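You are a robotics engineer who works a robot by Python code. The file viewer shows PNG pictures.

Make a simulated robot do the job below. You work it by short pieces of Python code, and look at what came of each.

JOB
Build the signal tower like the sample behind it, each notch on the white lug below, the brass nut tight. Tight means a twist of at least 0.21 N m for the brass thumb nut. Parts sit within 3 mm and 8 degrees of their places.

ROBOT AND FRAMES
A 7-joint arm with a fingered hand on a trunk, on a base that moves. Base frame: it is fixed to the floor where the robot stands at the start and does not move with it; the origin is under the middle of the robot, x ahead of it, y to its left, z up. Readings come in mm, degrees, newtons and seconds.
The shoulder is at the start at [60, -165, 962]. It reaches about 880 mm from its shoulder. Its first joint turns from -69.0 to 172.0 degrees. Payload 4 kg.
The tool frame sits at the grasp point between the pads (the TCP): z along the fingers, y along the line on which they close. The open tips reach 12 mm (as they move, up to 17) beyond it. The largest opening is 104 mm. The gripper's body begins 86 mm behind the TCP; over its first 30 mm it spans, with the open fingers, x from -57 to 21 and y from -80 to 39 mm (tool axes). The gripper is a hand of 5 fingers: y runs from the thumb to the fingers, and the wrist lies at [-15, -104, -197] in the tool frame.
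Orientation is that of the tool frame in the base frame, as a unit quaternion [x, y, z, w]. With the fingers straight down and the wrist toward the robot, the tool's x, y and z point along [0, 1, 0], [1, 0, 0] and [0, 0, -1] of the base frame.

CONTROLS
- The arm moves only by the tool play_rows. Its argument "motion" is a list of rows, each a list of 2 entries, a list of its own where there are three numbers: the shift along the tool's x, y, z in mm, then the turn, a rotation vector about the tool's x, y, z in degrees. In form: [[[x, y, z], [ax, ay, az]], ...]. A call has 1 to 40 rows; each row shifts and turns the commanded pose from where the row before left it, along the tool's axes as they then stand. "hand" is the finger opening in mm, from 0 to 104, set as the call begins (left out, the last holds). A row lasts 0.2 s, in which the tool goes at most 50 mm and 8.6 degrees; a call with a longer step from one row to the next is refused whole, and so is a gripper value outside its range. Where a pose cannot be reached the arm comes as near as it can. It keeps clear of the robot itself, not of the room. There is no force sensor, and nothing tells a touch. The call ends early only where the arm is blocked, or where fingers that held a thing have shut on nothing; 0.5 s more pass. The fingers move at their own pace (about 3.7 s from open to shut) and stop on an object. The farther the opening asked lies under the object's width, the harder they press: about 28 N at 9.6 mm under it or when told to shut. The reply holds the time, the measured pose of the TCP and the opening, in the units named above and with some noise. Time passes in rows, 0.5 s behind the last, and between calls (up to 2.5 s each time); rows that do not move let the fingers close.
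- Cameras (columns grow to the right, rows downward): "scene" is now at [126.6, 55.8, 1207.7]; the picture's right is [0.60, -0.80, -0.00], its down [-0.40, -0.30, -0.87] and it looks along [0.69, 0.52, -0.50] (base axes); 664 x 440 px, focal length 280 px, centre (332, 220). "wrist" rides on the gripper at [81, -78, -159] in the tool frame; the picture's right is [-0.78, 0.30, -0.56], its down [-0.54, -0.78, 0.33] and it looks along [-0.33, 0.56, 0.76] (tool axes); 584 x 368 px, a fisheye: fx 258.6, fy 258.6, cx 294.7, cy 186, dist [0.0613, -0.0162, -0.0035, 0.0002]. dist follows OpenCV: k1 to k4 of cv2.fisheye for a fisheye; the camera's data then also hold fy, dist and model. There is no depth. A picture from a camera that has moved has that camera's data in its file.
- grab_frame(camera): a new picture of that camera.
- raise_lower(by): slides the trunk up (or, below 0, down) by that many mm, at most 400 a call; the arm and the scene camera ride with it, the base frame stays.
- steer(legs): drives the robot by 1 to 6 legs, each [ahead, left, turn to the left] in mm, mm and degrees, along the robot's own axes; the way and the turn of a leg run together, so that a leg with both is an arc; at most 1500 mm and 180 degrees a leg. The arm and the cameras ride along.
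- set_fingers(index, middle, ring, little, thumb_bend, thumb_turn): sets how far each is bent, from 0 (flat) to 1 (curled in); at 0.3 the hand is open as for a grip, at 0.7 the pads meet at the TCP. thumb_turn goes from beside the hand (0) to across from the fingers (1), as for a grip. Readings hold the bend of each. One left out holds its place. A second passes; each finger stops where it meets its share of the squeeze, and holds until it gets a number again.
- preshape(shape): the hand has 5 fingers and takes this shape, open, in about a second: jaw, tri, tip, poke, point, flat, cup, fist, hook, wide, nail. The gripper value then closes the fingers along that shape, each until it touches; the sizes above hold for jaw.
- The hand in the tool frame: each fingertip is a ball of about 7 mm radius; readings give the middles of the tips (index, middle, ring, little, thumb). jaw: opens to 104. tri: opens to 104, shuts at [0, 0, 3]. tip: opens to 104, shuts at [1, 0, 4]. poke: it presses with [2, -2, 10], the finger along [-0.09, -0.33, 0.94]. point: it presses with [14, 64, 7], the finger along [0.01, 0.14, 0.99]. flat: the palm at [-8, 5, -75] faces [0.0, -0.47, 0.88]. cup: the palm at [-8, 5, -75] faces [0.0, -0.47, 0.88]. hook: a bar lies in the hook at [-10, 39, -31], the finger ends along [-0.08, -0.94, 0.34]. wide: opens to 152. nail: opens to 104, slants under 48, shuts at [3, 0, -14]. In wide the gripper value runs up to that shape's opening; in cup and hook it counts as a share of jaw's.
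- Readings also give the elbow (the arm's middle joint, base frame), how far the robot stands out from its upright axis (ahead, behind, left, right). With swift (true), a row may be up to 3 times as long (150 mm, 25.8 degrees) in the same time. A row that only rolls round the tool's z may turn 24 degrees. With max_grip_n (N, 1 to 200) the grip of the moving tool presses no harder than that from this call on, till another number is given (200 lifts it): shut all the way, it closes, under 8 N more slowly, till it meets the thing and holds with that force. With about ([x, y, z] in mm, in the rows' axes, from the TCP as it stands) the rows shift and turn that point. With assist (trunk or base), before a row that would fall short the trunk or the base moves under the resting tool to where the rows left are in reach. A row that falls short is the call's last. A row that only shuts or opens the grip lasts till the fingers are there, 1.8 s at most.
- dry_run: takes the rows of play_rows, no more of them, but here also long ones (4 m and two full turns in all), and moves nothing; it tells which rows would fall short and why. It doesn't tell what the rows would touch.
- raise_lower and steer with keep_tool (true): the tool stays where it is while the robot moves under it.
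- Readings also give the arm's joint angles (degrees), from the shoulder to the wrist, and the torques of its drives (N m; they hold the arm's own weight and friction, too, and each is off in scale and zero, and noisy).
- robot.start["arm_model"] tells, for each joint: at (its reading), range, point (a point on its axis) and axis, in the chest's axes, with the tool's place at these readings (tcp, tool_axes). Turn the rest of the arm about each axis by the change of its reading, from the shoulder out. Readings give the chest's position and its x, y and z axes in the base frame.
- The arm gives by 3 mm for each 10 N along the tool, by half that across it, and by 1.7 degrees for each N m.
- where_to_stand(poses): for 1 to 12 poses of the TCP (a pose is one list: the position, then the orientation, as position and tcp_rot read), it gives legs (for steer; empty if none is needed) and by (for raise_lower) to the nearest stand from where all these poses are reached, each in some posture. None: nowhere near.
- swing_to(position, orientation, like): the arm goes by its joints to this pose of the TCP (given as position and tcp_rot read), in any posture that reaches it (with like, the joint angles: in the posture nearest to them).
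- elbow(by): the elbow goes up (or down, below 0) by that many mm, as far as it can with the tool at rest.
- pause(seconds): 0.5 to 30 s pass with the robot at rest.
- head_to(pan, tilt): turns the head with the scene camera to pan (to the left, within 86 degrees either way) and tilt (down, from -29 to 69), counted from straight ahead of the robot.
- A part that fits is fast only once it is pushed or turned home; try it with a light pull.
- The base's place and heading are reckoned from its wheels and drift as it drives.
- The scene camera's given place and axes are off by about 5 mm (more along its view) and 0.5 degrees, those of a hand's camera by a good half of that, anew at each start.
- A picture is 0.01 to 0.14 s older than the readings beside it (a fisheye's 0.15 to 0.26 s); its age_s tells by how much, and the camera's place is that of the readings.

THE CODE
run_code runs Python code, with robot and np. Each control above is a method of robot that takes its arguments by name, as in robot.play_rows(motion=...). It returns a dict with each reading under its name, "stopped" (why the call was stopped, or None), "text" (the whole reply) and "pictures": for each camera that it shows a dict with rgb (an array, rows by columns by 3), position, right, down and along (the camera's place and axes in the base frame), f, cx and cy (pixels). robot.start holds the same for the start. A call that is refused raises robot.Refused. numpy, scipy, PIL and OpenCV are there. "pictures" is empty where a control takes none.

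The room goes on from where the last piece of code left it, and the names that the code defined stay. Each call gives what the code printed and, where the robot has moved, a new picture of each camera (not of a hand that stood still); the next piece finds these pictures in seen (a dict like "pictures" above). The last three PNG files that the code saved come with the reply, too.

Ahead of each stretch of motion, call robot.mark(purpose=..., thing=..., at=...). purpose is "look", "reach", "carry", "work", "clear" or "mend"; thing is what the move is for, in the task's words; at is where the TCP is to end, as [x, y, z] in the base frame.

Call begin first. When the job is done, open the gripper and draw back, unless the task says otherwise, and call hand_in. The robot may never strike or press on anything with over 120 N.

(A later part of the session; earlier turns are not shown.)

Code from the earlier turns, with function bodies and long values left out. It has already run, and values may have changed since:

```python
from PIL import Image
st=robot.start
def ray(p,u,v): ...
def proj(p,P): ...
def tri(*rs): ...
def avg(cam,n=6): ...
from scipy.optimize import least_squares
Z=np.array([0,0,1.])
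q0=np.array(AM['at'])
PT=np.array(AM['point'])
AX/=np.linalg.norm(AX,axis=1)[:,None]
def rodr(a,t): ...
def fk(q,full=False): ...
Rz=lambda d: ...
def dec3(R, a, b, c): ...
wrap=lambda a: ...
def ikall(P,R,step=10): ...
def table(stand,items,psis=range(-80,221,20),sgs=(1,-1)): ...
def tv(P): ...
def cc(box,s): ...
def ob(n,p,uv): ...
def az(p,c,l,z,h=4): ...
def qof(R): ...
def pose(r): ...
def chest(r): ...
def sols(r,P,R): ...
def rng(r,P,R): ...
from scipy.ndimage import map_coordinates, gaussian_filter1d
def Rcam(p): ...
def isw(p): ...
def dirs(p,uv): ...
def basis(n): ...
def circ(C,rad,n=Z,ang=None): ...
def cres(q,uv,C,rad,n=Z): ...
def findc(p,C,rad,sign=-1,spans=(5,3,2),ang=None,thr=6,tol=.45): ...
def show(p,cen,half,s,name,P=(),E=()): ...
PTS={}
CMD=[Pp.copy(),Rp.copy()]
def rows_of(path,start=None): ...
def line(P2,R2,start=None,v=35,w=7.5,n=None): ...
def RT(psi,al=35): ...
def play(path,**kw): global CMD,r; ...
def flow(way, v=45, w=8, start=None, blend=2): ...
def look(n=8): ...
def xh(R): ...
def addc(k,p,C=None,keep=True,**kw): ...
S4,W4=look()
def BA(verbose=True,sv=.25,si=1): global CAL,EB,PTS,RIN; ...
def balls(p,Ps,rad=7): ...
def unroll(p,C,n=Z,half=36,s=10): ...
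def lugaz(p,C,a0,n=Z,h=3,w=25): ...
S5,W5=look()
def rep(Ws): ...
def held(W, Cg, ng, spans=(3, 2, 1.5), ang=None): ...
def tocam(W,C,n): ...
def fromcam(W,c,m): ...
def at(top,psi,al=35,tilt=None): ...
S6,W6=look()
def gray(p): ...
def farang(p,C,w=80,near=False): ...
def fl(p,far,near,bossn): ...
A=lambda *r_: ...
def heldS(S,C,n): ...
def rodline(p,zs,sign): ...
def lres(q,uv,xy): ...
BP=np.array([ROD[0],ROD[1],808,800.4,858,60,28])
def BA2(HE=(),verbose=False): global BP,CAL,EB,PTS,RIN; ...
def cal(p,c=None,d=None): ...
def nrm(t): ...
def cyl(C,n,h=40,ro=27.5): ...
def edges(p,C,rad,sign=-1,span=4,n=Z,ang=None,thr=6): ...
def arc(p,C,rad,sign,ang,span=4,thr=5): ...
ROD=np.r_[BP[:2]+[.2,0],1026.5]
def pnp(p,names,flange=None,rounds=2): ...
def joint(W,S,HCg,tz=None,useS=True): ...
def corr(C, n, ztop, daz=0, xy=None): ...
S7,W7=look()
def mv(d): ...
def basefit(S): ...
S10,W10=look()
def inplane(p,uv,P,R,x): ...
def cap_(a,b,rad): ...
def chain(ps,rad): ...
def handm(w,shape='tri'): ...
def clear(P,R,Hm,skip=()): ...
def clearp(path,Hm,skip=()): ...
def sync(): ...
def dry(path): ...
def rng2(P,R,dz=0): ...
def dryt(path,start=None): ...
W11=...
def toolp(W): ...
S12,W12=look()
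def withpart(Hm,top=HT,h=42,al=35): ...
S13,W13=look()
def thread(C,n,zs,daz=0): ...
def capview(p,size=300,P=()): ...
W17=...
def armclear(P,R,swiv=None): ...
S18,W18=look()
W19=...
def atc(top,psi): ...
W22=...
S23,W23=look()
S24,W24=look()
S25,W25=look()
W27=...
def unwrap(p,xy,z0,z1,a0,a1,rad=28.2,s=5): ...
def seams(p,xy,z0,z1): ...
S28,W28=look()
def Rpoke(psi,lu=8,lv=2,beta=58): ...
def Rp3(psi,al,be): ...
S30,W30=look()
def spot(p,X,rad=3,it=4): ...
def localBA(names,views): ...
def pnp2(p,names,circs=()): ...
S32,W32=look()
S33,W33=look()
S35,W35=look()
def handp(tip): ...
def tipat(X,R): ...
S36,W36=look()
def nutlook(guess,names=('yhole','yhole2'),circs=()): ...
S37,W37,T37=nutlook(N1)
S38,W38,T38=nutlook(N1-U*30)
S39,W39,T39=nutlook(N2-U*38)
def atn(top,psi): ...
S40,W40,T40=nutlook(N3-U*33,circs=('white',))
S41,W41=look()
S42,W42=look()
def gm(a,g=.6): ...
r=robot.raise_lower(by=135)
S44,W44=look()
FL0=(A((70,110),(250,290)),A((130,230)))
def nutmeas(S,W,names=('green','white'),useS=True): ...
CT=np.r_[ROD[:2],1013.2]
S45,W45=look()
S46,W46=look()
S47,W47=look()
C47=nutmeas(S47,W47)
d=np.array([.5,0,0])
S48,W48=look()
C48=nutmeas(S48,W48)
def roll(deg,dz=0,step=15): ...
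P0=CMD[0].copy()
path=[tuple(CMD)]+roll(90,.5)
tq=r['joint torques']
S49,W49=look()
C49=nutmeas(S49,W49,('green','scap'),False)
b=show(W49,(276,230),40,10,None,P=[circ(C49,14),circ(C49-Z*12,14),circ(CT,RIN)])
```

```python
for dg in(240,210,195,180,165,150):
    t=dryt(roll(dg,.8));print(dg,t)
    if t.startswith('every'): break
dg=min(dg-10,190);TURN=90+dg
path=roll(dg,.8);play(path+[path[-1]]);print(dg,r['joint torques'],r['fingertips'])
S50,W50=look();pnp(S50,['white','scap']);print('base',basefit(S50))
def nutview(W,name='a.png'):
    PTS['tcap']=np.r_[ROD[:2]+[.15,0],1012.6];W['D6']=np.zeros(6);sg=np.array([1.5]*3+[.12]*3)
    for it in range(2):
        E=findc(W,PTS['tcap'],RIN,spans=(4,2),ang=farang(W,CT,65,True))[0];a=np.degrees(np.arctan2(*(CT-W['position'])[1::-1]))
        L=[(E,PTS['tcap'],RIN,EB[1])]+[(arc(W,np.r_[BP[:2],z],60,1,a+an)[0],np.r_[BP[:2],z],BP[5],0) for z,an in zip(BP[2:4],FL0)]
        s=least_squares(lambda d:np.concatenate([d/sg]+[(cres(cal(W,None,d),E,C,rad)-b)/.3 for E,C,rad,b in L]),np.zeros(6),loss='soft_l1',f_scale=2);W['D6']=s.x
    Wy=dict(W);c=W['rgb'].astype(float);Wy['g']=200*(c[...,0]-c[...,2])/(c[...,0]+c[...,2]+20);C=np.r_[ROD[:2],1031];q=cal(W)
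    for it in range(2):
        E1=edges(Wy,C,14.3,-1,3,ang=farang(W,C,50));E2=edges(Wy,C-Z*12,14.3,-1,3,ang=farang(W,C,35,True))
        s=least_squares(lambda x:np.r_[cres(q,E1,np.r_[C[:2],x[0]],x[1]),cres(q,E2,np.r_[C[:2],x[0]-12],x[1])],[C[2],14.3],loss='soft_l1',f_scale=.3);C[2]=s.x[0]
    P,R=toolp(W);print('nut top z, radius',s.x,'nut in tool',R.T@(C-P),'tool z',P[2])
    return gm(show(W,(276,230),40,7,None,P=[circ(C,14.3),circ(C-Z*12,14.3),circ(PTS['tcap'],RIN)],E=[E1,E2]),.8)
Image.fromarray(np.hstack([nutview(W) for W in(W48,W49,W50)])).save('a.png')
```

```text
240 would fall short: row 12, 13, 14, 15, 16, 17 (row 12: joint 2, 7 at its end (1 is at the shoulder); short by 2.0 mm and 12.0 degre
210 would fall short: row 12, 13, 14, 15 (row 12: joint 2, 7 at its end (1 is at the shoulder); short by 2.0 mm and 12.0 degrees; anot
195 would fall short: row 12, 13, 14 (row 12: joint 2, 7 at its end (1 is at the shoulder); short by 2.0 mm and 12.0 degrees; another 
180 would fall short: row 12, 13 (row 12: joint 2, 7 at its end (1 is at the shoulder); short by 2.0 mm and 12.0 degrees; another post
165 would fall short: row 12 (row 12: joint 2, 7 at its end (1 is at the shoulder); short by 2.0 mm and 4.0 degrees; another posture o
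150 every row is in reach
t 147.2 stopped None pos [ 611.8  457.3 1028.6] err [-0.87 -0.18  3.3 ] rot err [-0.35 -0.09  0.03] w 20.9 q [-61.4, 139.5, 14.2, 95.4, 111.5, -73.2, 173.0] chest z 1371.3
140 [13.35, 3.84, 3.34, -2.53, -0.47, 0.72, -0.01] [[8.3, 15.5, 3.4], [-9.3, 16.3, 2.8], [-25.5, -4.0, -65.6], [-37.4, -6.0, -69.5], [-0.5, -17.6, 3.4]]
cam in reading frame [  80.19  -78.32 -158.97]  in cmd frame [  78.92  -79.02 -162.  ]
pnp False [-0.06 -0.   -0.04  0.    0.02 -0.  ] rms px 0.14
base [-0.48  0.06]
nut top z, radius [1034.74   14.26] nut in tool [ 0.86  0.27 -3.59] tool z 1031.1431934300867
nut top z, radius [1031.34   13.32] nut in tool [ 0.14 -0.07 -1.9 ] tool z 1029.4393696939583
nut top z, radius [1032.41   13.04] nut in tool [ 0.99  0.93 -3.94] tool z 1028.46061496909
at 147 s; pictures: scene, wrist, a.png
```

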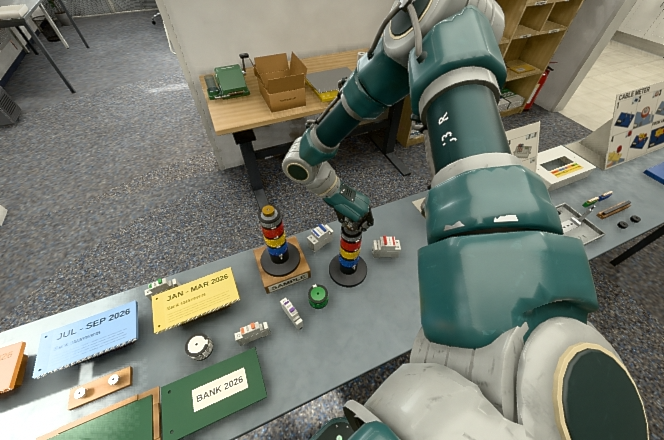

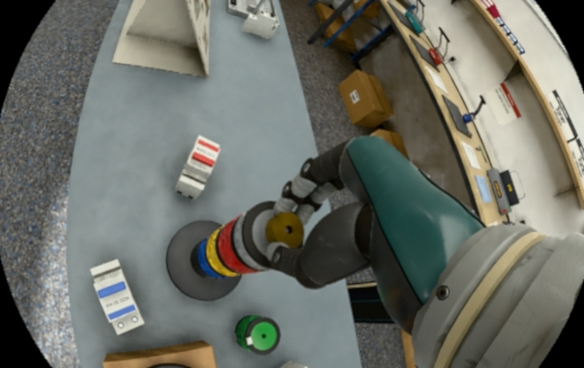

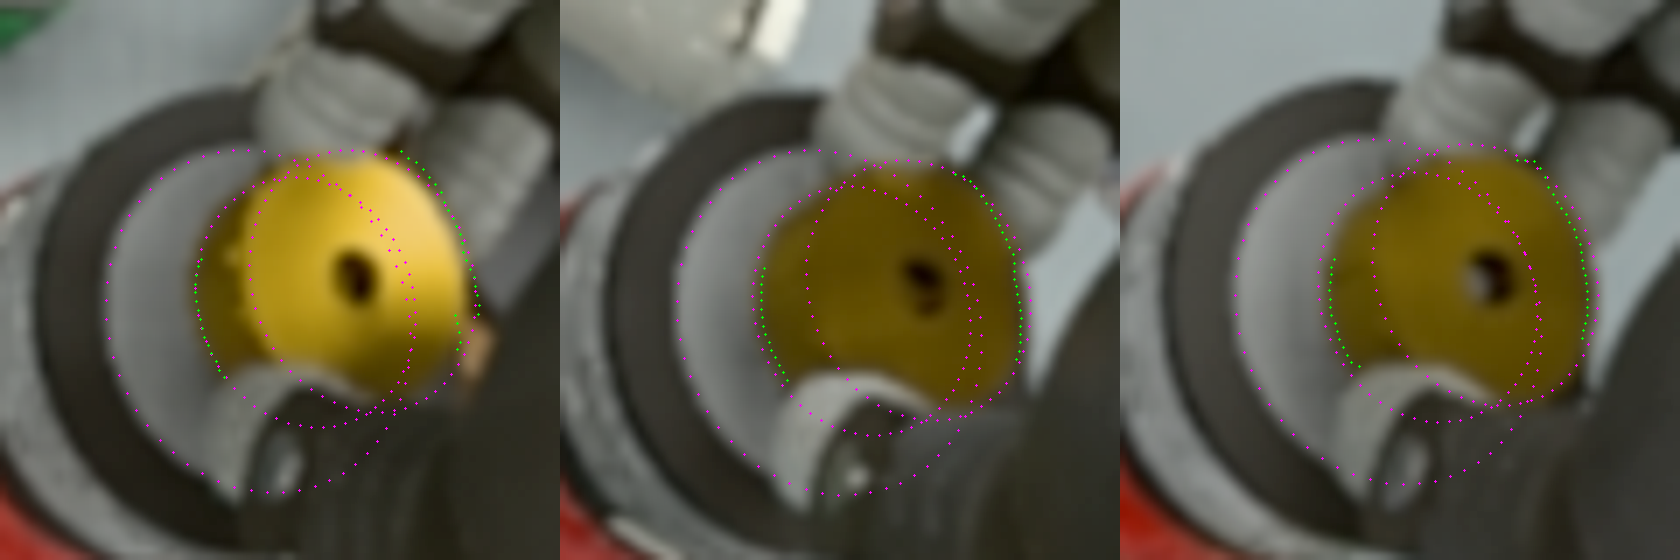

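```python
P0=CMD[0].copy();CMD[0]=P0+Z*1.5;back=roll(-230,0,20);path=[tuple(CMD)]*4+back
sv=list(CMD);CMD=list(back[-1]);fw=roll(220,1);CMD=[P0,sv[1]]
print(dryt(path),'|',dryt(back+fw));assert dryt(path).startswith('every')
play(path+[path[-1]],hand=39);print(r['joint torques'],r['fingertips'])
S51,W51=look();pnp(S51,['white','green','scap']);pnp(W51,['green','white'],FL0)
def nutz(S,W,z0):
    X=np.r_[ROD[:2],z0];a=tri(ray(cal(W),*spot(W,X,2.7)),ray(cal(S),*spot(S,X,1.5)))[0];return a-np.r_[ROD[:2],0]
print(nutz(S48,W48,1032.5),nutz(S51,W51,1031))
Image.fromarray(np.hstack([nutview(W) for W in(W48,W51)])).save('a.png');show(S51,ROD,35,12,'b.png')
```

```text
every row is in reach | every row is in reach
t 151.1 stopped None pos [ 611.5  456.3 1028.1] err [-1.17 -1.18  1.3 ] rot err [0.   0.   0.13] w 39.6 q [-53.6, 109.9, 13.7, 86.7, -26.1, 56.4, 67.2] chest z 1371.4
[9.76, 9.2, 5.94, -1.47, 0.64, 0.36, -0.03] [[9.2, 25.6, 4.2], [-9.9, 25.6, 3.8], [-24.8, -7.2, -55.9], [-35.7, -8.6, -61.6], [-0.3, -27.9, 2.3]]
cam in reading frame [  79.51  -77.59 -158.7 ]  in cmd frame [  81.    -77.82 -160.  ]
pnp False [-0.05  0.01 -0.03 -0.    0.02  0.01] rms px 0.12
pnp True [ 1.49  0.75  0.32 -0.03 -0.08 -0.26] rms px 0.12
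[  -0.28    0.33 1032.63] [   0.99    1.58 1030.08]
nut top z, radius [1034.74   14.26] nut in tool [ 0.86  0.27 -3.59] tool z 1031.1431934300867
nut top z, radius [1033.54   13.9 ] nut in tool [ 2.56 -0.39 -5.19] tool z 1028.350101996967
at 151 s; pictures: scene, wrist, a.png, b.png
```

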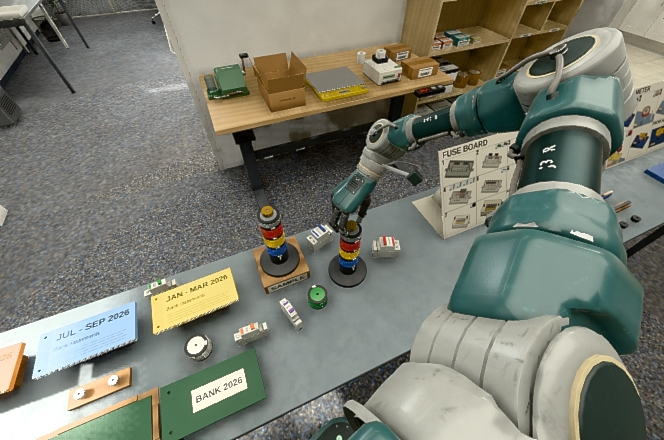

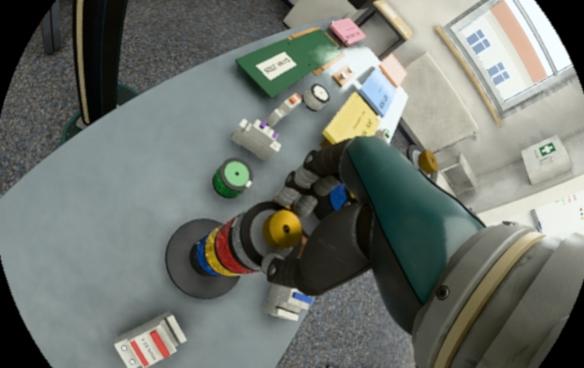

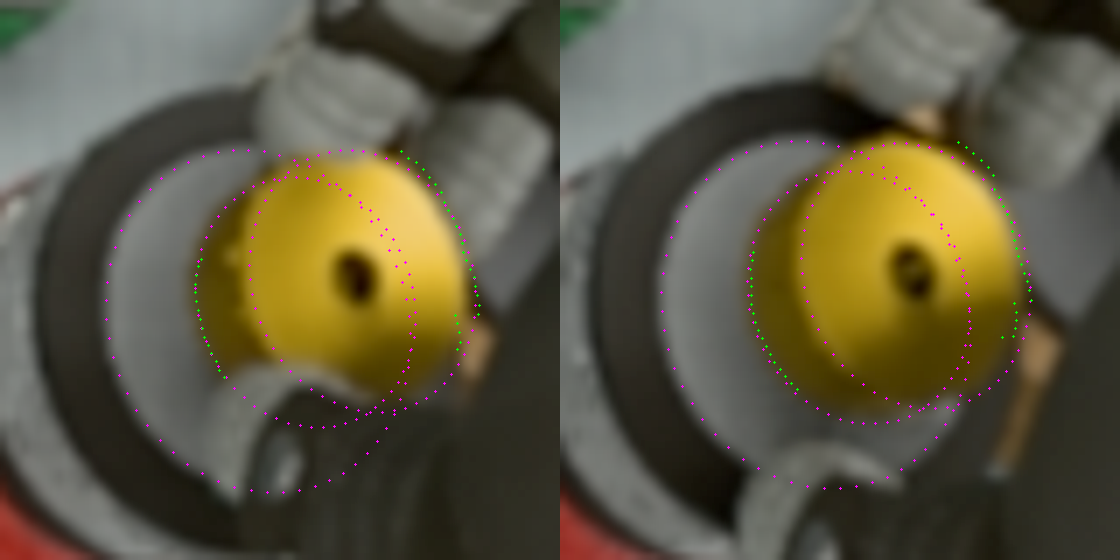

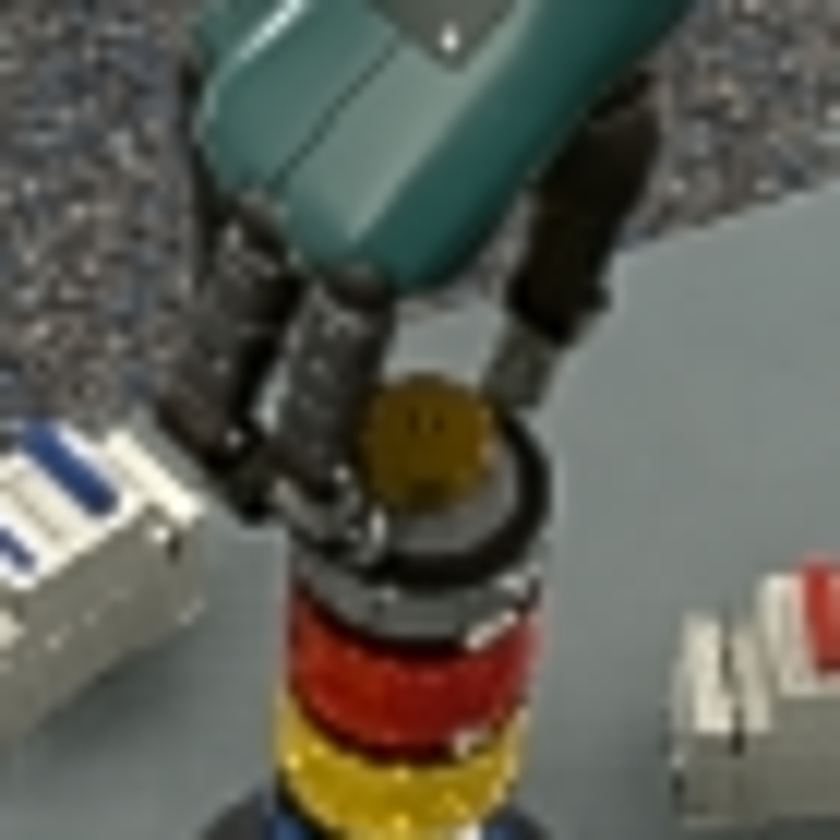

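```python
tg=mv(CMD[1]@np.array([.8,-.2,-.5]));play([tg]*5,hand=16,max_grip_n=20);print(r['joint torques'],r['fingertips'])
for dg in(225,210,195,180,150,120,90,60):
    t=dryt(roll(dg,1.2));print(dg,t)
    if t.startswith('every'): break
dg-=10;TURN+=dg
path=roll(dg,1.2);play(path+[path[-1]]);print(dg,TURN,r['joint torques'],r['fingertips'])
S52,W52=look();pnp(S52,['white','scap']);print('base',basefit(S52))
Image.fromarray(np.hstack([nutview(W) for W in(W50,W52)])).save('a.png')
```

```text
t 153.2 stopped None pos [ 612.3  455.9 1029.8] err [ 0.07 -0.88  2.5 ] rot err [-0.15  0.06 -0.02] w 20.2 q [-52.9, 109.7, 13.2, 86.9, -26.4, 56.4, 67.5] chest z 1371.4
[10.11, 8.94, 6.26, -1.46, 0.76, 0.17, -0.01] [[9.0, 15.9, 4.2], [-8.9, 17.9, 4.7], [-24.7, -5.3, -65.0], [-37.1, -6.2, -70.4], [0.5, -17.9, 2.9]]
225 every row is in reach
t 156.9 stopped None pos [ 610.9  455.7 1027.9] err [-1.33 -1.08  1.8 ] rot err [-0.46 -0.03 -0.29] w 20.7 q [-62.1, 133.8, 20.3, 101.5, 96.1, -77.0, 170.2] chest z 1371.9
215 445 [12.37, 4.18, 3.56, 0.1, 0.47, -0.41, -0.18] [[8.1, 16.4, 3.5], [-8.9, 17.9, 4.7], [-25.0, -3.6, -66.0], [-36.4, -6.2, -71.7], [0.3, -17.7, 2.3]]
cam in reading frame [  81.55  -80.58 -158.89]  in cmd frame [  80.58  -80.55 -160.  ]
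pnp False [-0.03 -0.01 -0.06 -0.01  0.01 -0.  ] rms px 0.09
base [-0.31 -0.24]
nut top z, radius [1032.41   13.04] nut in tool [ 0.99  0.93 -3.94] tool z 1028.46061496909
nut top z, radius [1031.71   13.13] nut in tool [ 1.15  1.43 -3.83] tool z 1027.8640116627928
at 157 s; pictures: scene, wrist, a.png
```

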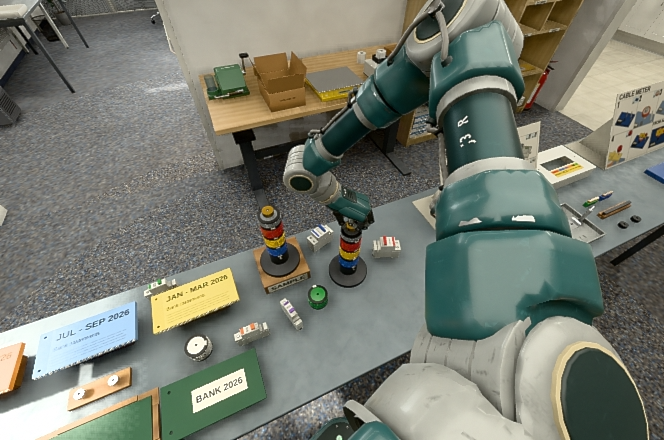

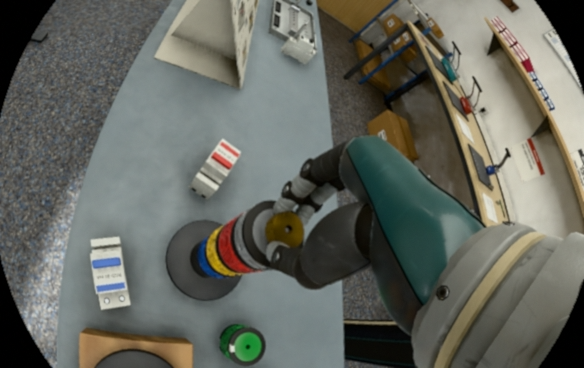

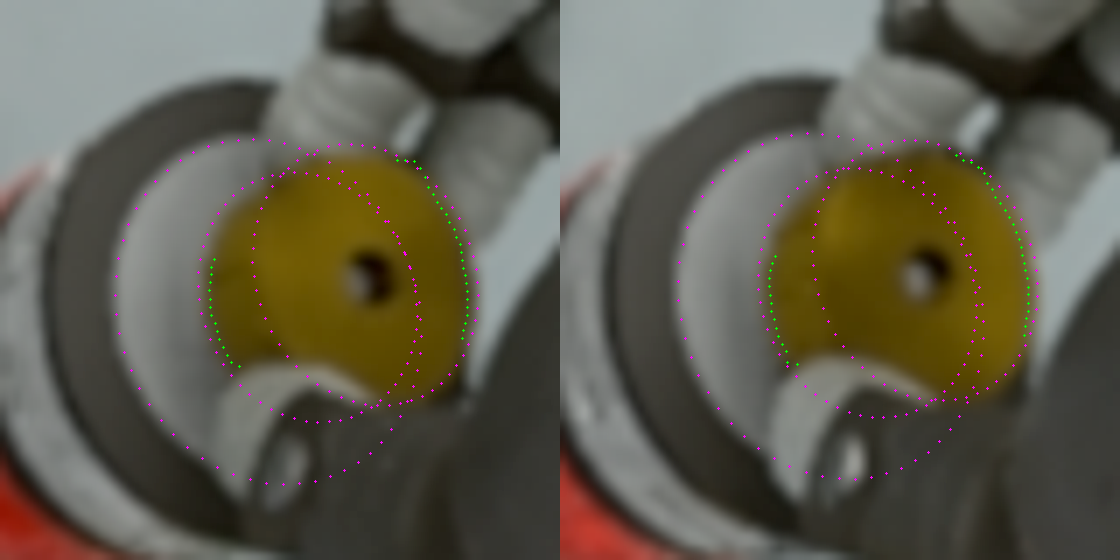

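```python
def baseaz(S):
    m=S['rgb'].min(2).astype(float);ang=np.arange(130,265,.5);o=[]
    for z in(904,946):
        f=np.mean([map_coordinates(m,proj(cal(S),circ(np.r_[ROD[:2],z+dz],28,Z,ang))[:,::-1].T,order=1) for dz in(0,1,2,3)],0);o.append(f)
    f=gaussian_filter1d(np.mean(o,0),12);return ang[f.argmax()]
print([baseaz(S) for S in(S28,S44,S48,S49,S50,S51,S52)])
def twist(): f=np.array(r['fingertips']);return round((f[0,0]+f[1,0])/2-f[4,0],1)
def regrip(back):
    global CMD
    P0=CMD[0].copy();CMD[0]=P0+Z*.8;path=[tuple(CMD)]*4+roll(-back,0,21);CMD[0]=P0
    assert dryt(path).startswith('every');play(path,hand=39)
    play([tuple(CMD)],hand=16);print('gripped',r['joint torques'],r['fingertips'],twist())
def turn(total,n,pitch=1.1):
    global TURN,SL,WL
    for i in range(n):
        path=roll(total/n,pitch*total/n/360)
        if not dryt(path).startswith('every'): print('end of reach');return False
        play(path);TURN+=total/n;SL,WL=look(4);SL['D6']=S52['D6'];az_=baseaz(SL);print('TURN',TURN,'twist',twist(),r['joint torques'],r['fingertips'],'base az',az_)
        if twist()>1.5 or abs(az_-AZ0)>5: return True
    return False
AZ0=np.median([baseaz(S) for S in(S28,S44,S48,S49,S50,S51,S52)])
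regrip(225);print(turn(222,3))
Image.fromarray(np.hstack([nutview(W) for W in(W52,WL)])).save('a.png')
```

```text
[np.float64(216.5), np.float64(264.5), np.float64(215.0), np.float64(217.5), np.float64(264.5), np.float64(214.5), np.float64(215.5)]
t 161.5 stopped None pos [ 610.9  455.3 1028. ] err [-1.33 -1.48  1.1 ] rot err [0.   0.   0.29] w 39.5 q [-57.3, 113.1, 15.8, 84.0, -25.8, 61.7, 59.2] chest z 1370.9
t 163.5 stopped None pos [ 611.1  455.3 1027.6] err [-1.13 -1.48  0.7 ] rot err [-0.2  -0.1   0.03] w 19.6 q [-57.4, 113.2, 15.8, 84.0, -25.6, 61.5, 59.4] chest z 1370.9
gripped [10.6, 8.35, 5.94, -1.62, 0.69, 0.34, -0.02] [[7.7, 15.4, 4.8], [-9.4, 15.2, 3.5], [-24.6, -6.1, -64.9], [-37.1, -6.3, -69.1], [0.5, -18.7, 2.6]] -1.4
t 165.2 stopped None pos [ 611.3  455.2 1027.9] err [-0.93 -1.58  1.23] rot err [-0.32  0.17 -0.52] w 19.5 q [-22.4, 113.0, -25.4, 111.5, -15.4, 2.8, 108.7] chest z 1370.9
cam in reading frame [  81.58  -77.   -158.45]  in cmd frame [  82.43  -77.08 -160.23]
TURN 519.0 twist 0.0 [8.14, 14.04, 5.71, -1.6, 0.08, -0.56, 0.03] [[9.3, 16.3, 3.6], [-8.8, 16.6, 4.3], [-25.1, -4.2, -66.1], [-36.8, -5.0, -71.3], [0.2, -18.2, 3.7]] base az 217.5
t 166.7 stopped None pos [ 611.3  455.5 1027.7] err [-0.93 -1.28  1.25] rot err [-0.08 -0.08 -0.14] w 19.6 q [-44.7, 125.9, -3.2, 124.6, 35.9, -54.2, 139.9] chest z 1370.9
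cam in reading frame [  82.74  -78.11 -158.23]  in cmd frame [  81.8   -78.95 -159.25]
TURN 593.0 twist -0.5 [10.63, 7.96, 4.36, -0.07, -0.45, -0.76, 0.08] [[8.2, 15.5, 4.8], [-8.8, 16.6, 4.3], [-25.1, -4.2, -66.1], [-36.8, -5.0, -71.3], [0.2, -18.2, 3.7]] base az 216.5
t 168.2 stopped None pos [ 611.6  456.1 1029. ] err [-0.63 -0.68  2.78] rot err [-0.1  -0.13 -0.06] w 19.5 q [-61.4, 133.3, 19.8, 103.3, 93.5, -76.3, 169.2] chest z 1371.9
cam in reading frame [  81.04  -79.05 -157.13]  in cmd frame [  80.1   -78.76 -159.88]
TURN 667.0 twist -0.6 [13.94, 5.54, 4.56, -1.33, -0.03, -1.21, 0.04] [[8.2, 15.5, 4.8], [-8.9, 16.3, 4.4], [-25.1, -4.2, -66.1], [-36.8, -5.0, -71.3], [0.2, -18.2, 3.7]] base az 213.0
False
nut top z, radius [1031.71   13.13] nut in tool [ 1.15  1.43 -3.83] tool z 1027.8640116627928
nut top z, radius [1031.25   13.19] nut in tool [ 1.11  1.05 -3.41] tool z 1027.8350681400466
at 168 s; pictures: scene, wrist, a.png
```

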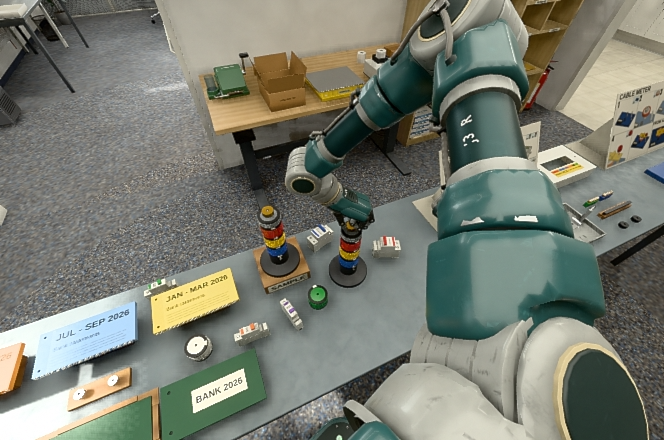

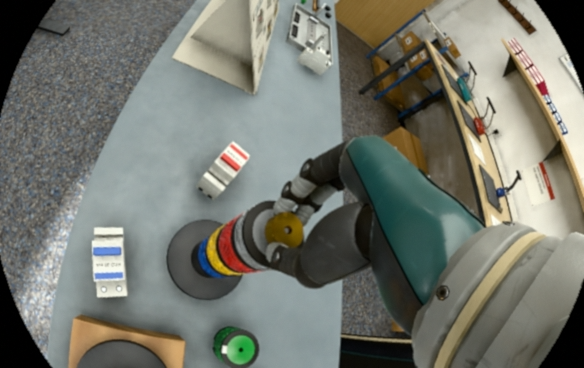

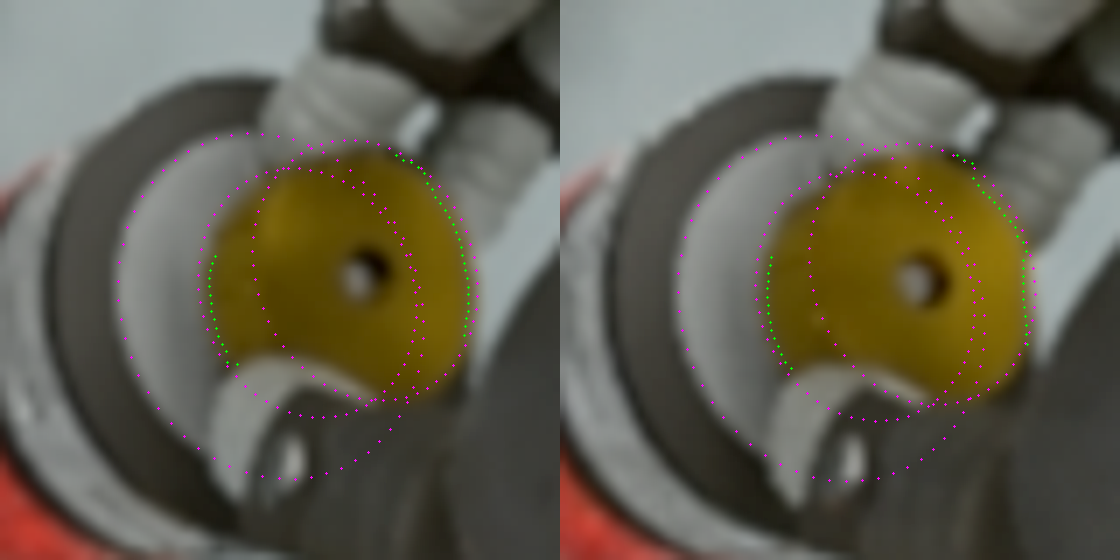

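```python
W53=WL
sv=list(CMD)
for b in(270,255,240,225):
    CMD=list(sv);bk=roll(-b,0,21);CMD=list(bk[-1]);fw=roll(b,.5);CMD=list(sv);t=dryt(bk+fw);print(b,t)
    if t.startswith('every'): break
b=max(b-12,222)
regrip(b);print(turn(b,1))
Image.fromarray(np.hstack([nutview(W) for W in(W53,WL)])).save('a.png')
```

```text
270 every row is in reach
t 173.3 stopped None pos [ 609.4  457.3 1029.1] err [-2.83  0.52  2.08] rot err [-0.24  0.24  0.31] w 38.5 q [-64.9, 125.1, 18.2, 77.8, -29.9, 75.7, 34.0] chest z 1371.7
t 174.6 stopped None pos [ 612.3  457.  1029.7] err [0.07 0.22 2.68] rot err [-0.32  0.16 -0.01] w 21.5 q [-64.9, 125.2, 18.2, 77.8, -29.9, 75.6, 34.3] chest z 1371.0
gripped [12.67, 4.82, 3.93, -1.12, 0.62, 1.17, 0.1] [[7.5, 16.6, 3.4], [-9.0, 16.4, 3.2], [-24.7, -8.4, -62.4], [-36.3, -8.1, -67.3], [-0.3, -17.6, 1.4]] -0.4
t 178.9 stopped None pos [ 610.1  456.2 1029. ] err [-2.13 -0.58  2.77] rot err [-0.46 -0.04 -0.29] w 19.6 q [-62.9, 130.8, 23.5, 103.0, 91.7, -79.7, 169.1] chest z 1370.7
cam in reading frame [  80.89  -77.22 -159.48]  in cmd frame [  79.21  -77.91 -161.57]
TURN 925.0 twist -1.0 [13.7, 4.92, 4.53, -2.58, -0.73, -0.99, 0.2] [[7.5, 16.6, 3.4], [-9.5, 15.1, 3.2], [-25.0, -4.5, -66.6], [-37.4, -6.3, -70.5], [0.0, -18.4, 2.7]] base az 217.0
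False
nut top z, radius [1031.25   13.19] nut in tool [ 1.11  1.05 -3.41] tool z 1027.8350681400466
nut top z, radius [1030.88   13.34] nut in tool [ 1.99  1.25 -0.7 ] tool z 1030.165009109035
at 179 s; pictures: scene, wrist, a.png
```

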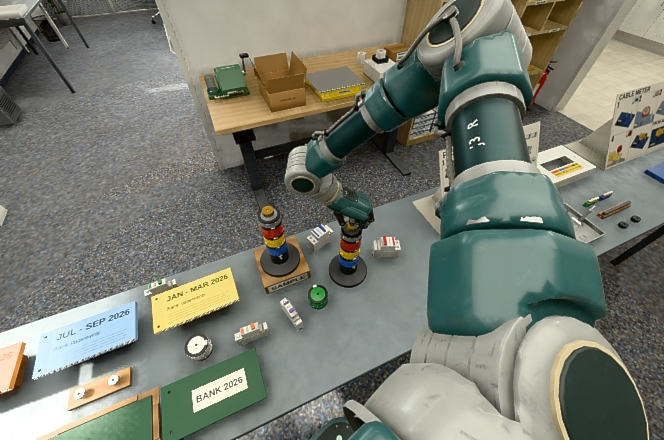

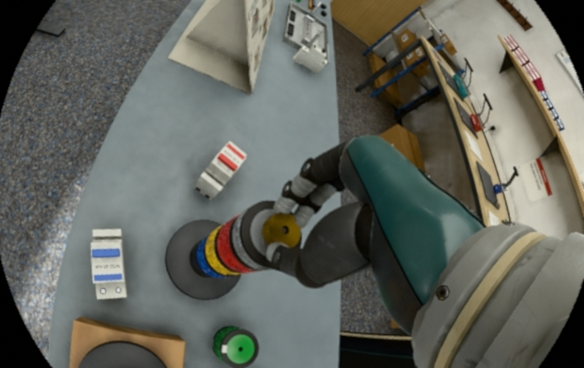

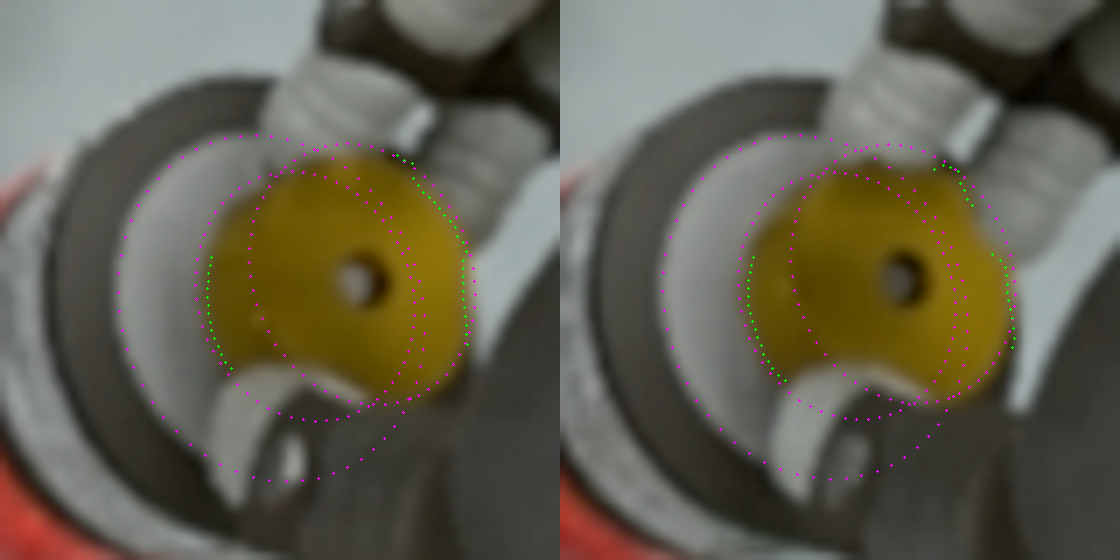

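```python
W54=WL
def regrip(back,dz=0):
    global CMD
    path=[tuple(CMD)]*4+roll(-back,dz,21)
    assert dryt(path).startswith('every');play(path,hand=39)
    play([tuple(CMD)],hand=16);print('gripped',r['joint torques'],r['fingertips'],twist())
regrip(240,1.0);print(turn(240,3,.8))
Image.fromarray(np.hstack([nutview(W) for W in(W54,WL)])).save('a.png')
```

```text
t 183.6 stopped None pos [ 611.3  456.1 1027.8] err [-0.93 -0.68  2.57] rot err [-0.07  0.09  0.41] w 39.5 q [-62.6, 119.2, 18.4, 79.7, -27.0, 70.1, 46.2] chest z 1371.4
t 185.1 stopped None pos [ 611.8  456.3 1027.4] err [-0.43 -0.48  2.17] rot err [-0.16  0.03  0.16] w 23.3 q [-62.7, 119.3, 18.4, 79.7, -26.9, 70.0, 46.4] chest z 1371.4
gripped [12.59, 6.55, 5.32, -1.09, 0.73, 0.67, 0.06] [[9.4, 15.8, 2.8], [-8.4, 16.9, 2.3], [-24.3, -6.9, -59.5], [-35.5, -7.5, -66.3], [0.1, -17.7, 1.7]] 0.4
t 187.0 stopped None pos [ 611.6  455.7 1027.3] err [-0.63 -1.08  2.24] rot err [ 0.02  0.23 -0.26] w 21.1 q [-22.2, 109.5, -22.7, 106.5, -19.2, 14.4, 101.2] chest z 1373.5
cam in reading frame [  80.96  -77.37 -158.25]  in cmd frame [  81.13  -78.11 -160.84]
TURN 1005.0 twist 1.7 [6.61, 13.09, 5.63, -1.54, 0.18, -0.26, -0.01] [[9.9, 15.5, 3.2], [-8.6, 16.2, 3.1], [-24.4, -3.7, -66.3], [-37.5, -4.9, -70.3], [-1.0, -17.7, 2.3]] base az 218.0
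True
nut top z, radius [1030.88   13.34] nut in tool [ 1.99  1.25 -0.7 ] tool z 1030.165009109035
nut top z, radius [1029.74   13.77] nut in tool [ 0.19  0.27 -1.96] tool z 1027.7777182888017
at 187 s; pictures: scene, wrist, a.png
```

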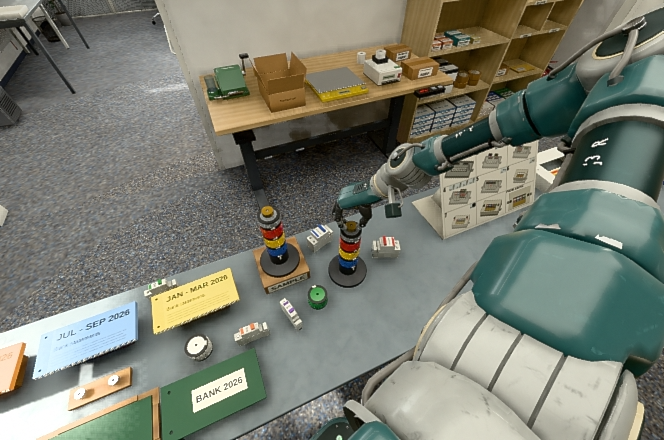

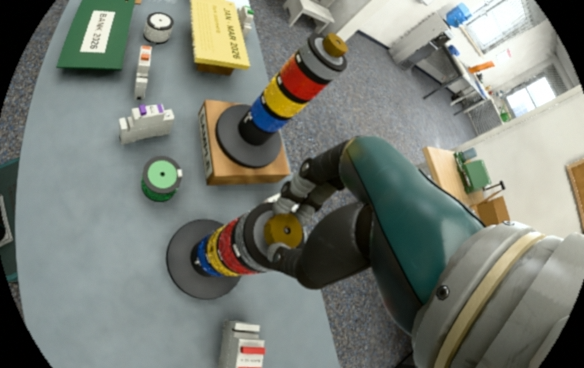

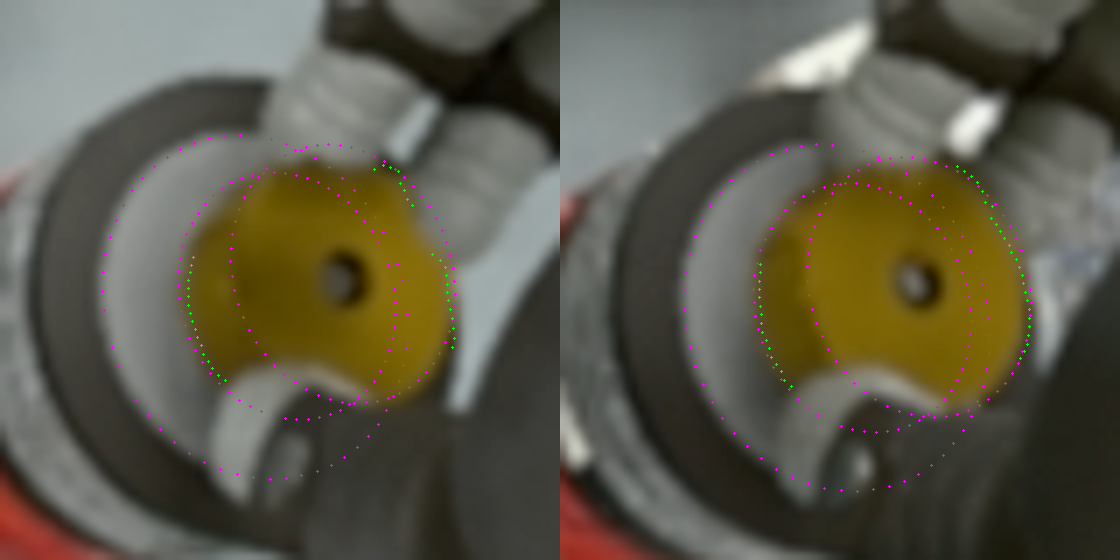

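```python
W55=WL;S55=SL
def frames(q):
    R=np.eye(3);t=np.zeros(3);F=[]
    for i in range(7):
        Ri=rodr(AX[i],np.radians(q[i]-q0[i]));t=t+R@(PT[i]-Ri@PT[i]);R=R@Ri;F.append(R.copy())
    return F
def greg(q):
    _,_,ps,axs=fk(q,True);F=frames(q);Yg=np.zeros((7,21))
    for l in range(7):
        for j in range(l+1): Yg[j,3*l:3*l+3]=np.cross(Z,axs[j])@F[l]
    return Yg
free=[st]+[W['r'] for W in(W4,W5,W6,W7,W11,W12,W13,W17,W18,W19,W22,W23,W24,W25,W28,W30,W32,W35,W36,W37,W38,W39,W40,W41,W42,W44,W45,W46,W47,W51)]
SGT=np.array([.7,.7,.4,.35,.12,.12,.05])
def greg2(q):
    # first moments of each link about its own joint, plus link weights moved to the parent: linear in 21 terms
    return np.hstack([greg(q),np.eye(7)])
Am=np.vstack([greg2(np.array(x['joint angles']))/SGT[:,None] for x in free]);bm=np.concatenate([np.array(x['joint torques'])/SGT for x in free])
TH_=np.linalg.solve(Am.T@Am+np.eye(28)*1e-2,Am.T@bm);res=((bm-Am@TH_).reshape(-1,7)*SGT);print('resid sd',res.std(0));SGT=np.maximum(res.std(0)*1.2,.04)
def wrench(x):
    q=np.array(x['joint angles']);p,R,ps,axs=fk(q,True);J=np.vstack([np.cross(axs,p-ps).T,axs.T]);d=np.array(x['joint torques'])-greg2(q)@TH_
    A_=np.vstack([J.T*np.r_[[1e-3]*3,[1]*3]/SGT[:,None],np.diag(1/np.array([15,15,15,.08,.08,2]))]);w=np.linalg.lstsq(A_,np.r_[d/SGT,np.zeros(6)],rcond=None)[0]
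    return w,np.sqrt(np.linalg.inv(A_.T@A_)[5,5])
for n_,W in(('press blue',W10),('press cap',W27),('poke',W33),('49',W49),('50',W50),('52',W52),('53',W53),('54',W54),('55',W55)): print(n_,*wrench(W['r']))
W55b=avg('wrist',12);pnp(W55b,['green','scap','white'],FL0)
a=show(W55b,PTS['scap']+Z*12,28,10,None);b=show(W55b,ROD,28,10,None);Image.fromarray(gm(np.hstack([a,b]),.8)).save('a.png')
S55b=avg('scene',12);S55b['D6']=S52['D6'];a=show(S55b,PTS['scap'],20,14,None);b=show(S55b,CT,20,14,None);Image.fromarray(gm(np.hstack([a,b]),.8)).save('b.png')
```

```text
resid sd [0.36 0.42 0.15 0.24 0.07 0.06 0.04]
press blue [  1.78   3.19 -10.2    0.04  -0.01   0.01] 0.08557441014118415
press cap [ 1.63 -0.46 -9.21  0.06  0.03  0.09] 0.07010697300345156
poke [  2.64   1.03 -10.47  -0.    -0.03  -0.1 ] 0.1073366185982116
49 [ 2.06  0.13 -4.45 -0.02  0.01 -0.01] 0.06688641644285437
50 [ 3.57 -1.14 -8.96  0.03 -0.02  0.  ] 0.06278135622110353
52 [-2.05  1.73 -3.87  0.02 -0.01  0.07] 0.06378060867358745
53 [-0.88  0.58  3.44 -0.02  0.02 -0.04] 0.06348730929819235
54 [ 1.65 -2.43  0.91 -0.02  0.02 -0.09] 0.06403279348055026
55 [ 1.39 -0.16 -2.39  0.04  0.03  0.02] 0.06567576853889437
pnp True [ 0.09 -1.26  1.52  0.03 -0.42  0.42] rms px 0.1
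at 187 s; pictures: a.png, b.png
```

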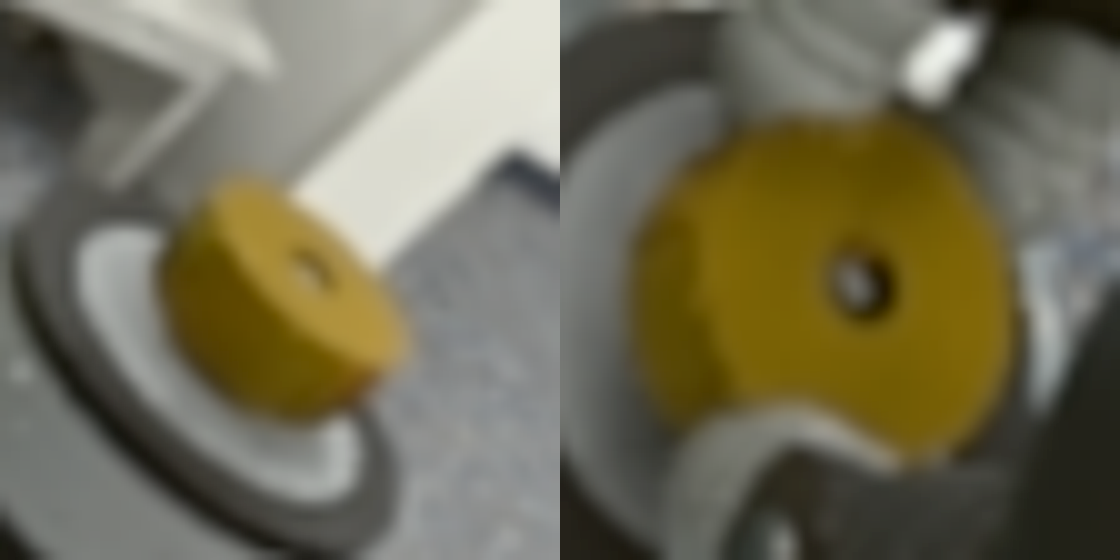

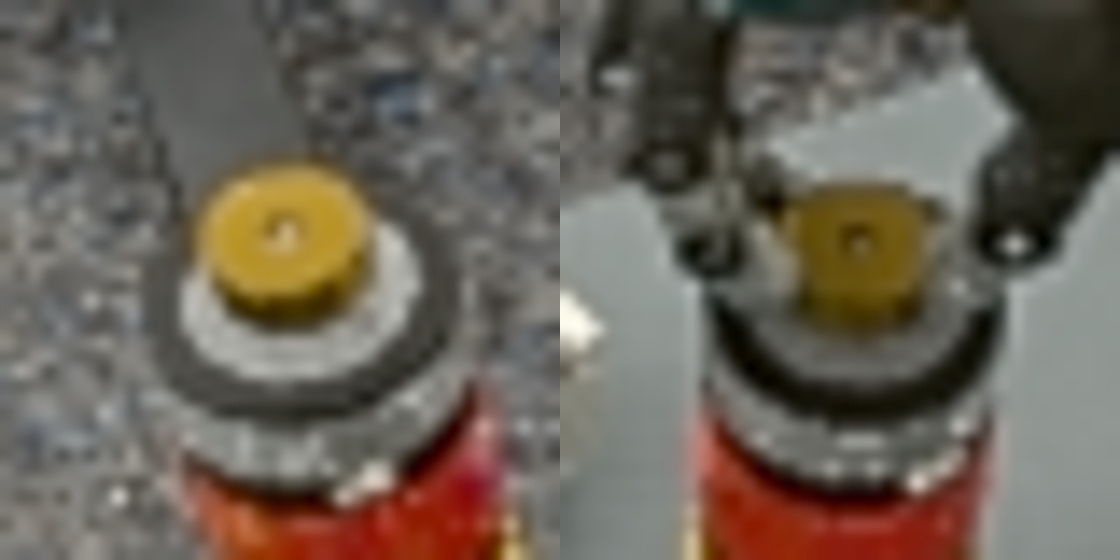

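```python
def turn(total,n,pitch=.8,lim=.17):
    global TURN,SL,WL
    for i in range(n):
        path=roll(total/n,pitch*total/n/360)
        if not dryt(path).startswith('every'): print('end of reach');return False
        play(path);TURN+=total/n;SL,WL=look(4);SL['D6']=S52['D6'];az_=baseaz(SL);w,sd=wrench(r);print('TURN',TURN,'wrench',w,round(sd,2),'tips',twist(),r['fingertips'],'base az',az_)
        if -w[5]>lim or (abs(az_-AZ0)>5 and az_<260): return True
    return False
hit=turn(160,2);print(hit)
Image.fromarray(np.hstack([nutview(W) for W in(W54,WL)])).save('a.png')
```

```text
t 188.9 stopped None pos [ 611.1  455.7 1027.4] err [-1.13 -1.08  2.52] rot err [-0.16 -0.16 -0.39] w 20.4 q [-42.7, 123.2, -4.9, 124.9, 31.9, -52.3, 134.9] chest z 1371.2
cam in reading frame [  81.67  -78.   -158.35]  in cmd frame [  81.59  -79.04 -160.42]
TURN 1085.0 wrench [ 1.12  1.63 -1.78 -0.01 -0.01  0.05] 0.06 tips 1.9 [[9.9, 15.5, 3.2], [-8.1, 17.2, 4.5], [-24.4, -3.7, -66.3], [-37.5, -4.9, -70.3], [-1.0, -17.7, 2.3]] base az 218.5
t 190.7 stopped None pos [ 611.   456.2 1028.1] err [-1.23 -0.58  3.4 ] rot err [-0.15  0.33 -0.18] w 20.8 q [-62.6, 132.1, 22.1, 102.6, 92.8, -78.1, 168.8] chest z 1371.4
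cam in reading frame [  80.47  -78.97 -157.81]  in cmd frame [  80.37  -78.6  -160.6 ]
TURN 1165.0 wrench [ 1.86  1.77 -0.25 -0.02  0.02 -0.07] 0.06 tips 0.7 [[9.9, 15.5, 3.2], [-9.0, 17.5, 3.9], [-24.4, -3.7, -66.3], [-37.5, -4.9, -70.3], [-0.2, -16.7, 2.1]] base az 264.5
False
nut top z, radius [1030.88   13.34] nut in tool [ 1.99  1.25 -0.7 ] tool z 1030.165009109035
nut top z, radius [1029.97   13.25] nut in tool [ 1.25  1.64 -1.86] tool z 1028.102934776872
at 191 s; pictures: scene, wrist, a.png
```

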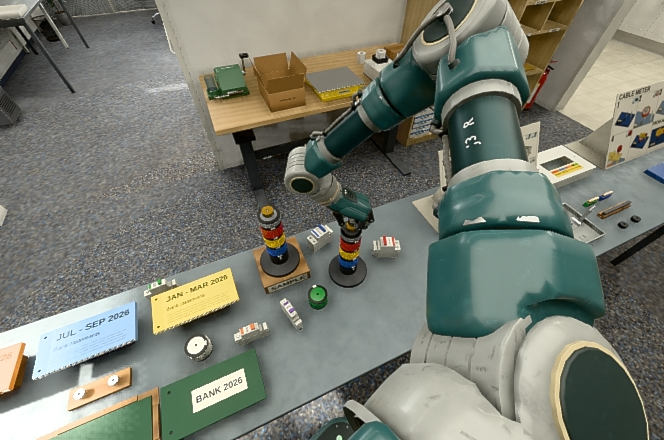

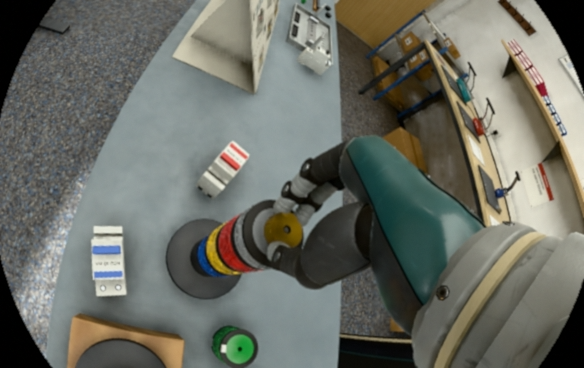

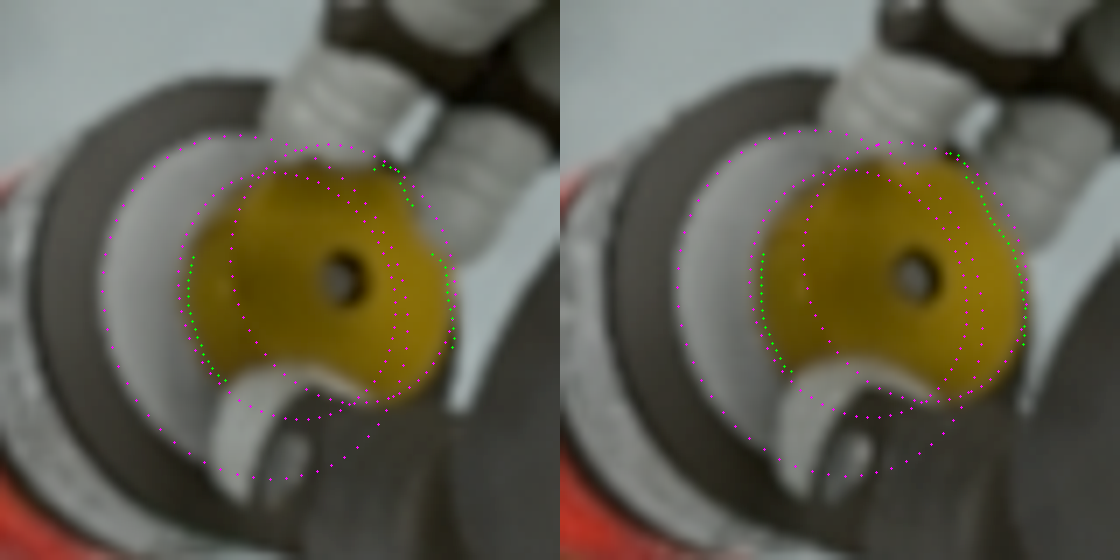

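```python
def baseaz(S):
    m=S['rgb'].min(2).astype(float);ang=np.arange(130,245,.5);o=[]
    for z in(904,946):
        f=np.mean([map_coordinates(m,proj(cal(S),circ(np.r_[ROD[:2],z+dz],28,Z,ang))[:,::-1].T,order=1) for dz in(0,1,2,3)],0);o.append(f)
    f=gaussian_filter1d(np.mean(o,0),12);return ang[f.argmax()]
print(baseaz(SL));W56=WL
regrip(240,0.3);hit=turn(240,3);print(hit)
Image.fromarray(np.hstack([nutview(W) for W in(W56,WL)])).save('a.png')
```

```text
216.5
t 195.4 stopped None pos [ 611.5  457.5 1029.2] err [-0.73  0.72  4.8 ] rot err [-0.03 -0.16  0.16] w 39.9 q [-62.7, 119.0, 18.8, 79.8, -27.3, 69.8, 46.5] chest z 1371.8
t 196.7 stopped None pos [ 612.8  456.8 1028.6] err [0.57 0.02 4.2 ] rot err [-0.09 -0.07 -0.16] w 21.9 q [-62.7, 119.1, 18.7, 79.8, -27.2, 69.7, 46.7] chest z 1372.1
gripped [12.37, 6.75, 4.68, -0.82, 0.72, 0.79, 0.13] [[8.3, 16.7, 2.6], [-9.4, 16.6, 3.3], [-24.2, -7.7, -60.2], [-36.5, -7.7, -65.5], [-1.1, -18.8, 2.1]] 0.6
t 198.6 stopped None pos [ 611.6  455.  1027.2] err [-0.63 -1.78  2.98] rot err [-0.1   0.24 -0.03] w 20.7 q [-22.7, 109.9, -22.5, 106.4, -17.8, 14.5, 99.8] chest z 1371.7
cam in reading frame [  80.28  -75.8  -160.12]  in cmd frame [  80.05  -77.24 -163.58]
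TURN 1245.0 wrench [-0.57  1.56 -2.08  0.    0.   -0.06] 0.07 tips 0.2 [[9.0, 15.9, 3.8], [-9.4, 16.6, 3.3], [-24.6, -4.7, -66.1], [-36.8, -6.3, -70.2], [-0.4, -19.5, 2.2]] base az 217.0
t 200.3 stopped None pos [ 610.6  454.1 1028.2] err [-1.63 -2.68  4.16] rot err [-0.08 -0.08 -0.07] w 21.2 q [-42.8, 122.0, -4.3, 124.7, 31.7, -52.8, 133.7] chest z 1372.0
cam in reading frame [  82.34  -78.06 -157.73]  in cmd frame [  80.01  -79.87 -161.66]
TURN 1325.0 wrench [ 2.51  1.42 -3.65  0.   -0.01 -0.04] 0.06 tips 0.2 [[9.0, 15.9, 3.8], [-9.4, 16.6, 3.3], [-24.6, -4.7, -66.1], [-36.8, -6.3, -70.2], [-0.4, -17.9, 3.2]] base az 215.5
t 202.5 stopped None pos [ 611.1  456.9 1028.2] err [-1.13  0.12  4.33] rot err [-0.03  0.34  0.16] w 21.2 q [-62.6, 131.6, 22.2, 102.8, 92.3, -78.1, 168.4] chest z 1372.5
cam in reading frame [  81.98  -78.19 -156.85]  in cmd frame [  81.61  -78.66 -160.73]
TURN 1405.0 wrench [ 2.2  -2.58  0.48 -0.    0.02  0.01] 0.06 tips -0.6 [[9.2, 16.7, 3.9], [-9.4, 16.6, 3.3], [-24.6, -4.7, -66.1], [-36.8, -6.3, -70.2], [0.5, -18.7, 1.5]] base az 214.0
False
nut top z, radius [1029.97   13.25] nut in tool [ 1.25  1.64 -1.86] tool z 1028.102934776872
nut top z, radius [1030.07   13.59] nut in tool [ 2.17  1.77 -1.55] tool z 1028.5254172232844
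at 202 s; pictures: scene, wrist, a.png
```

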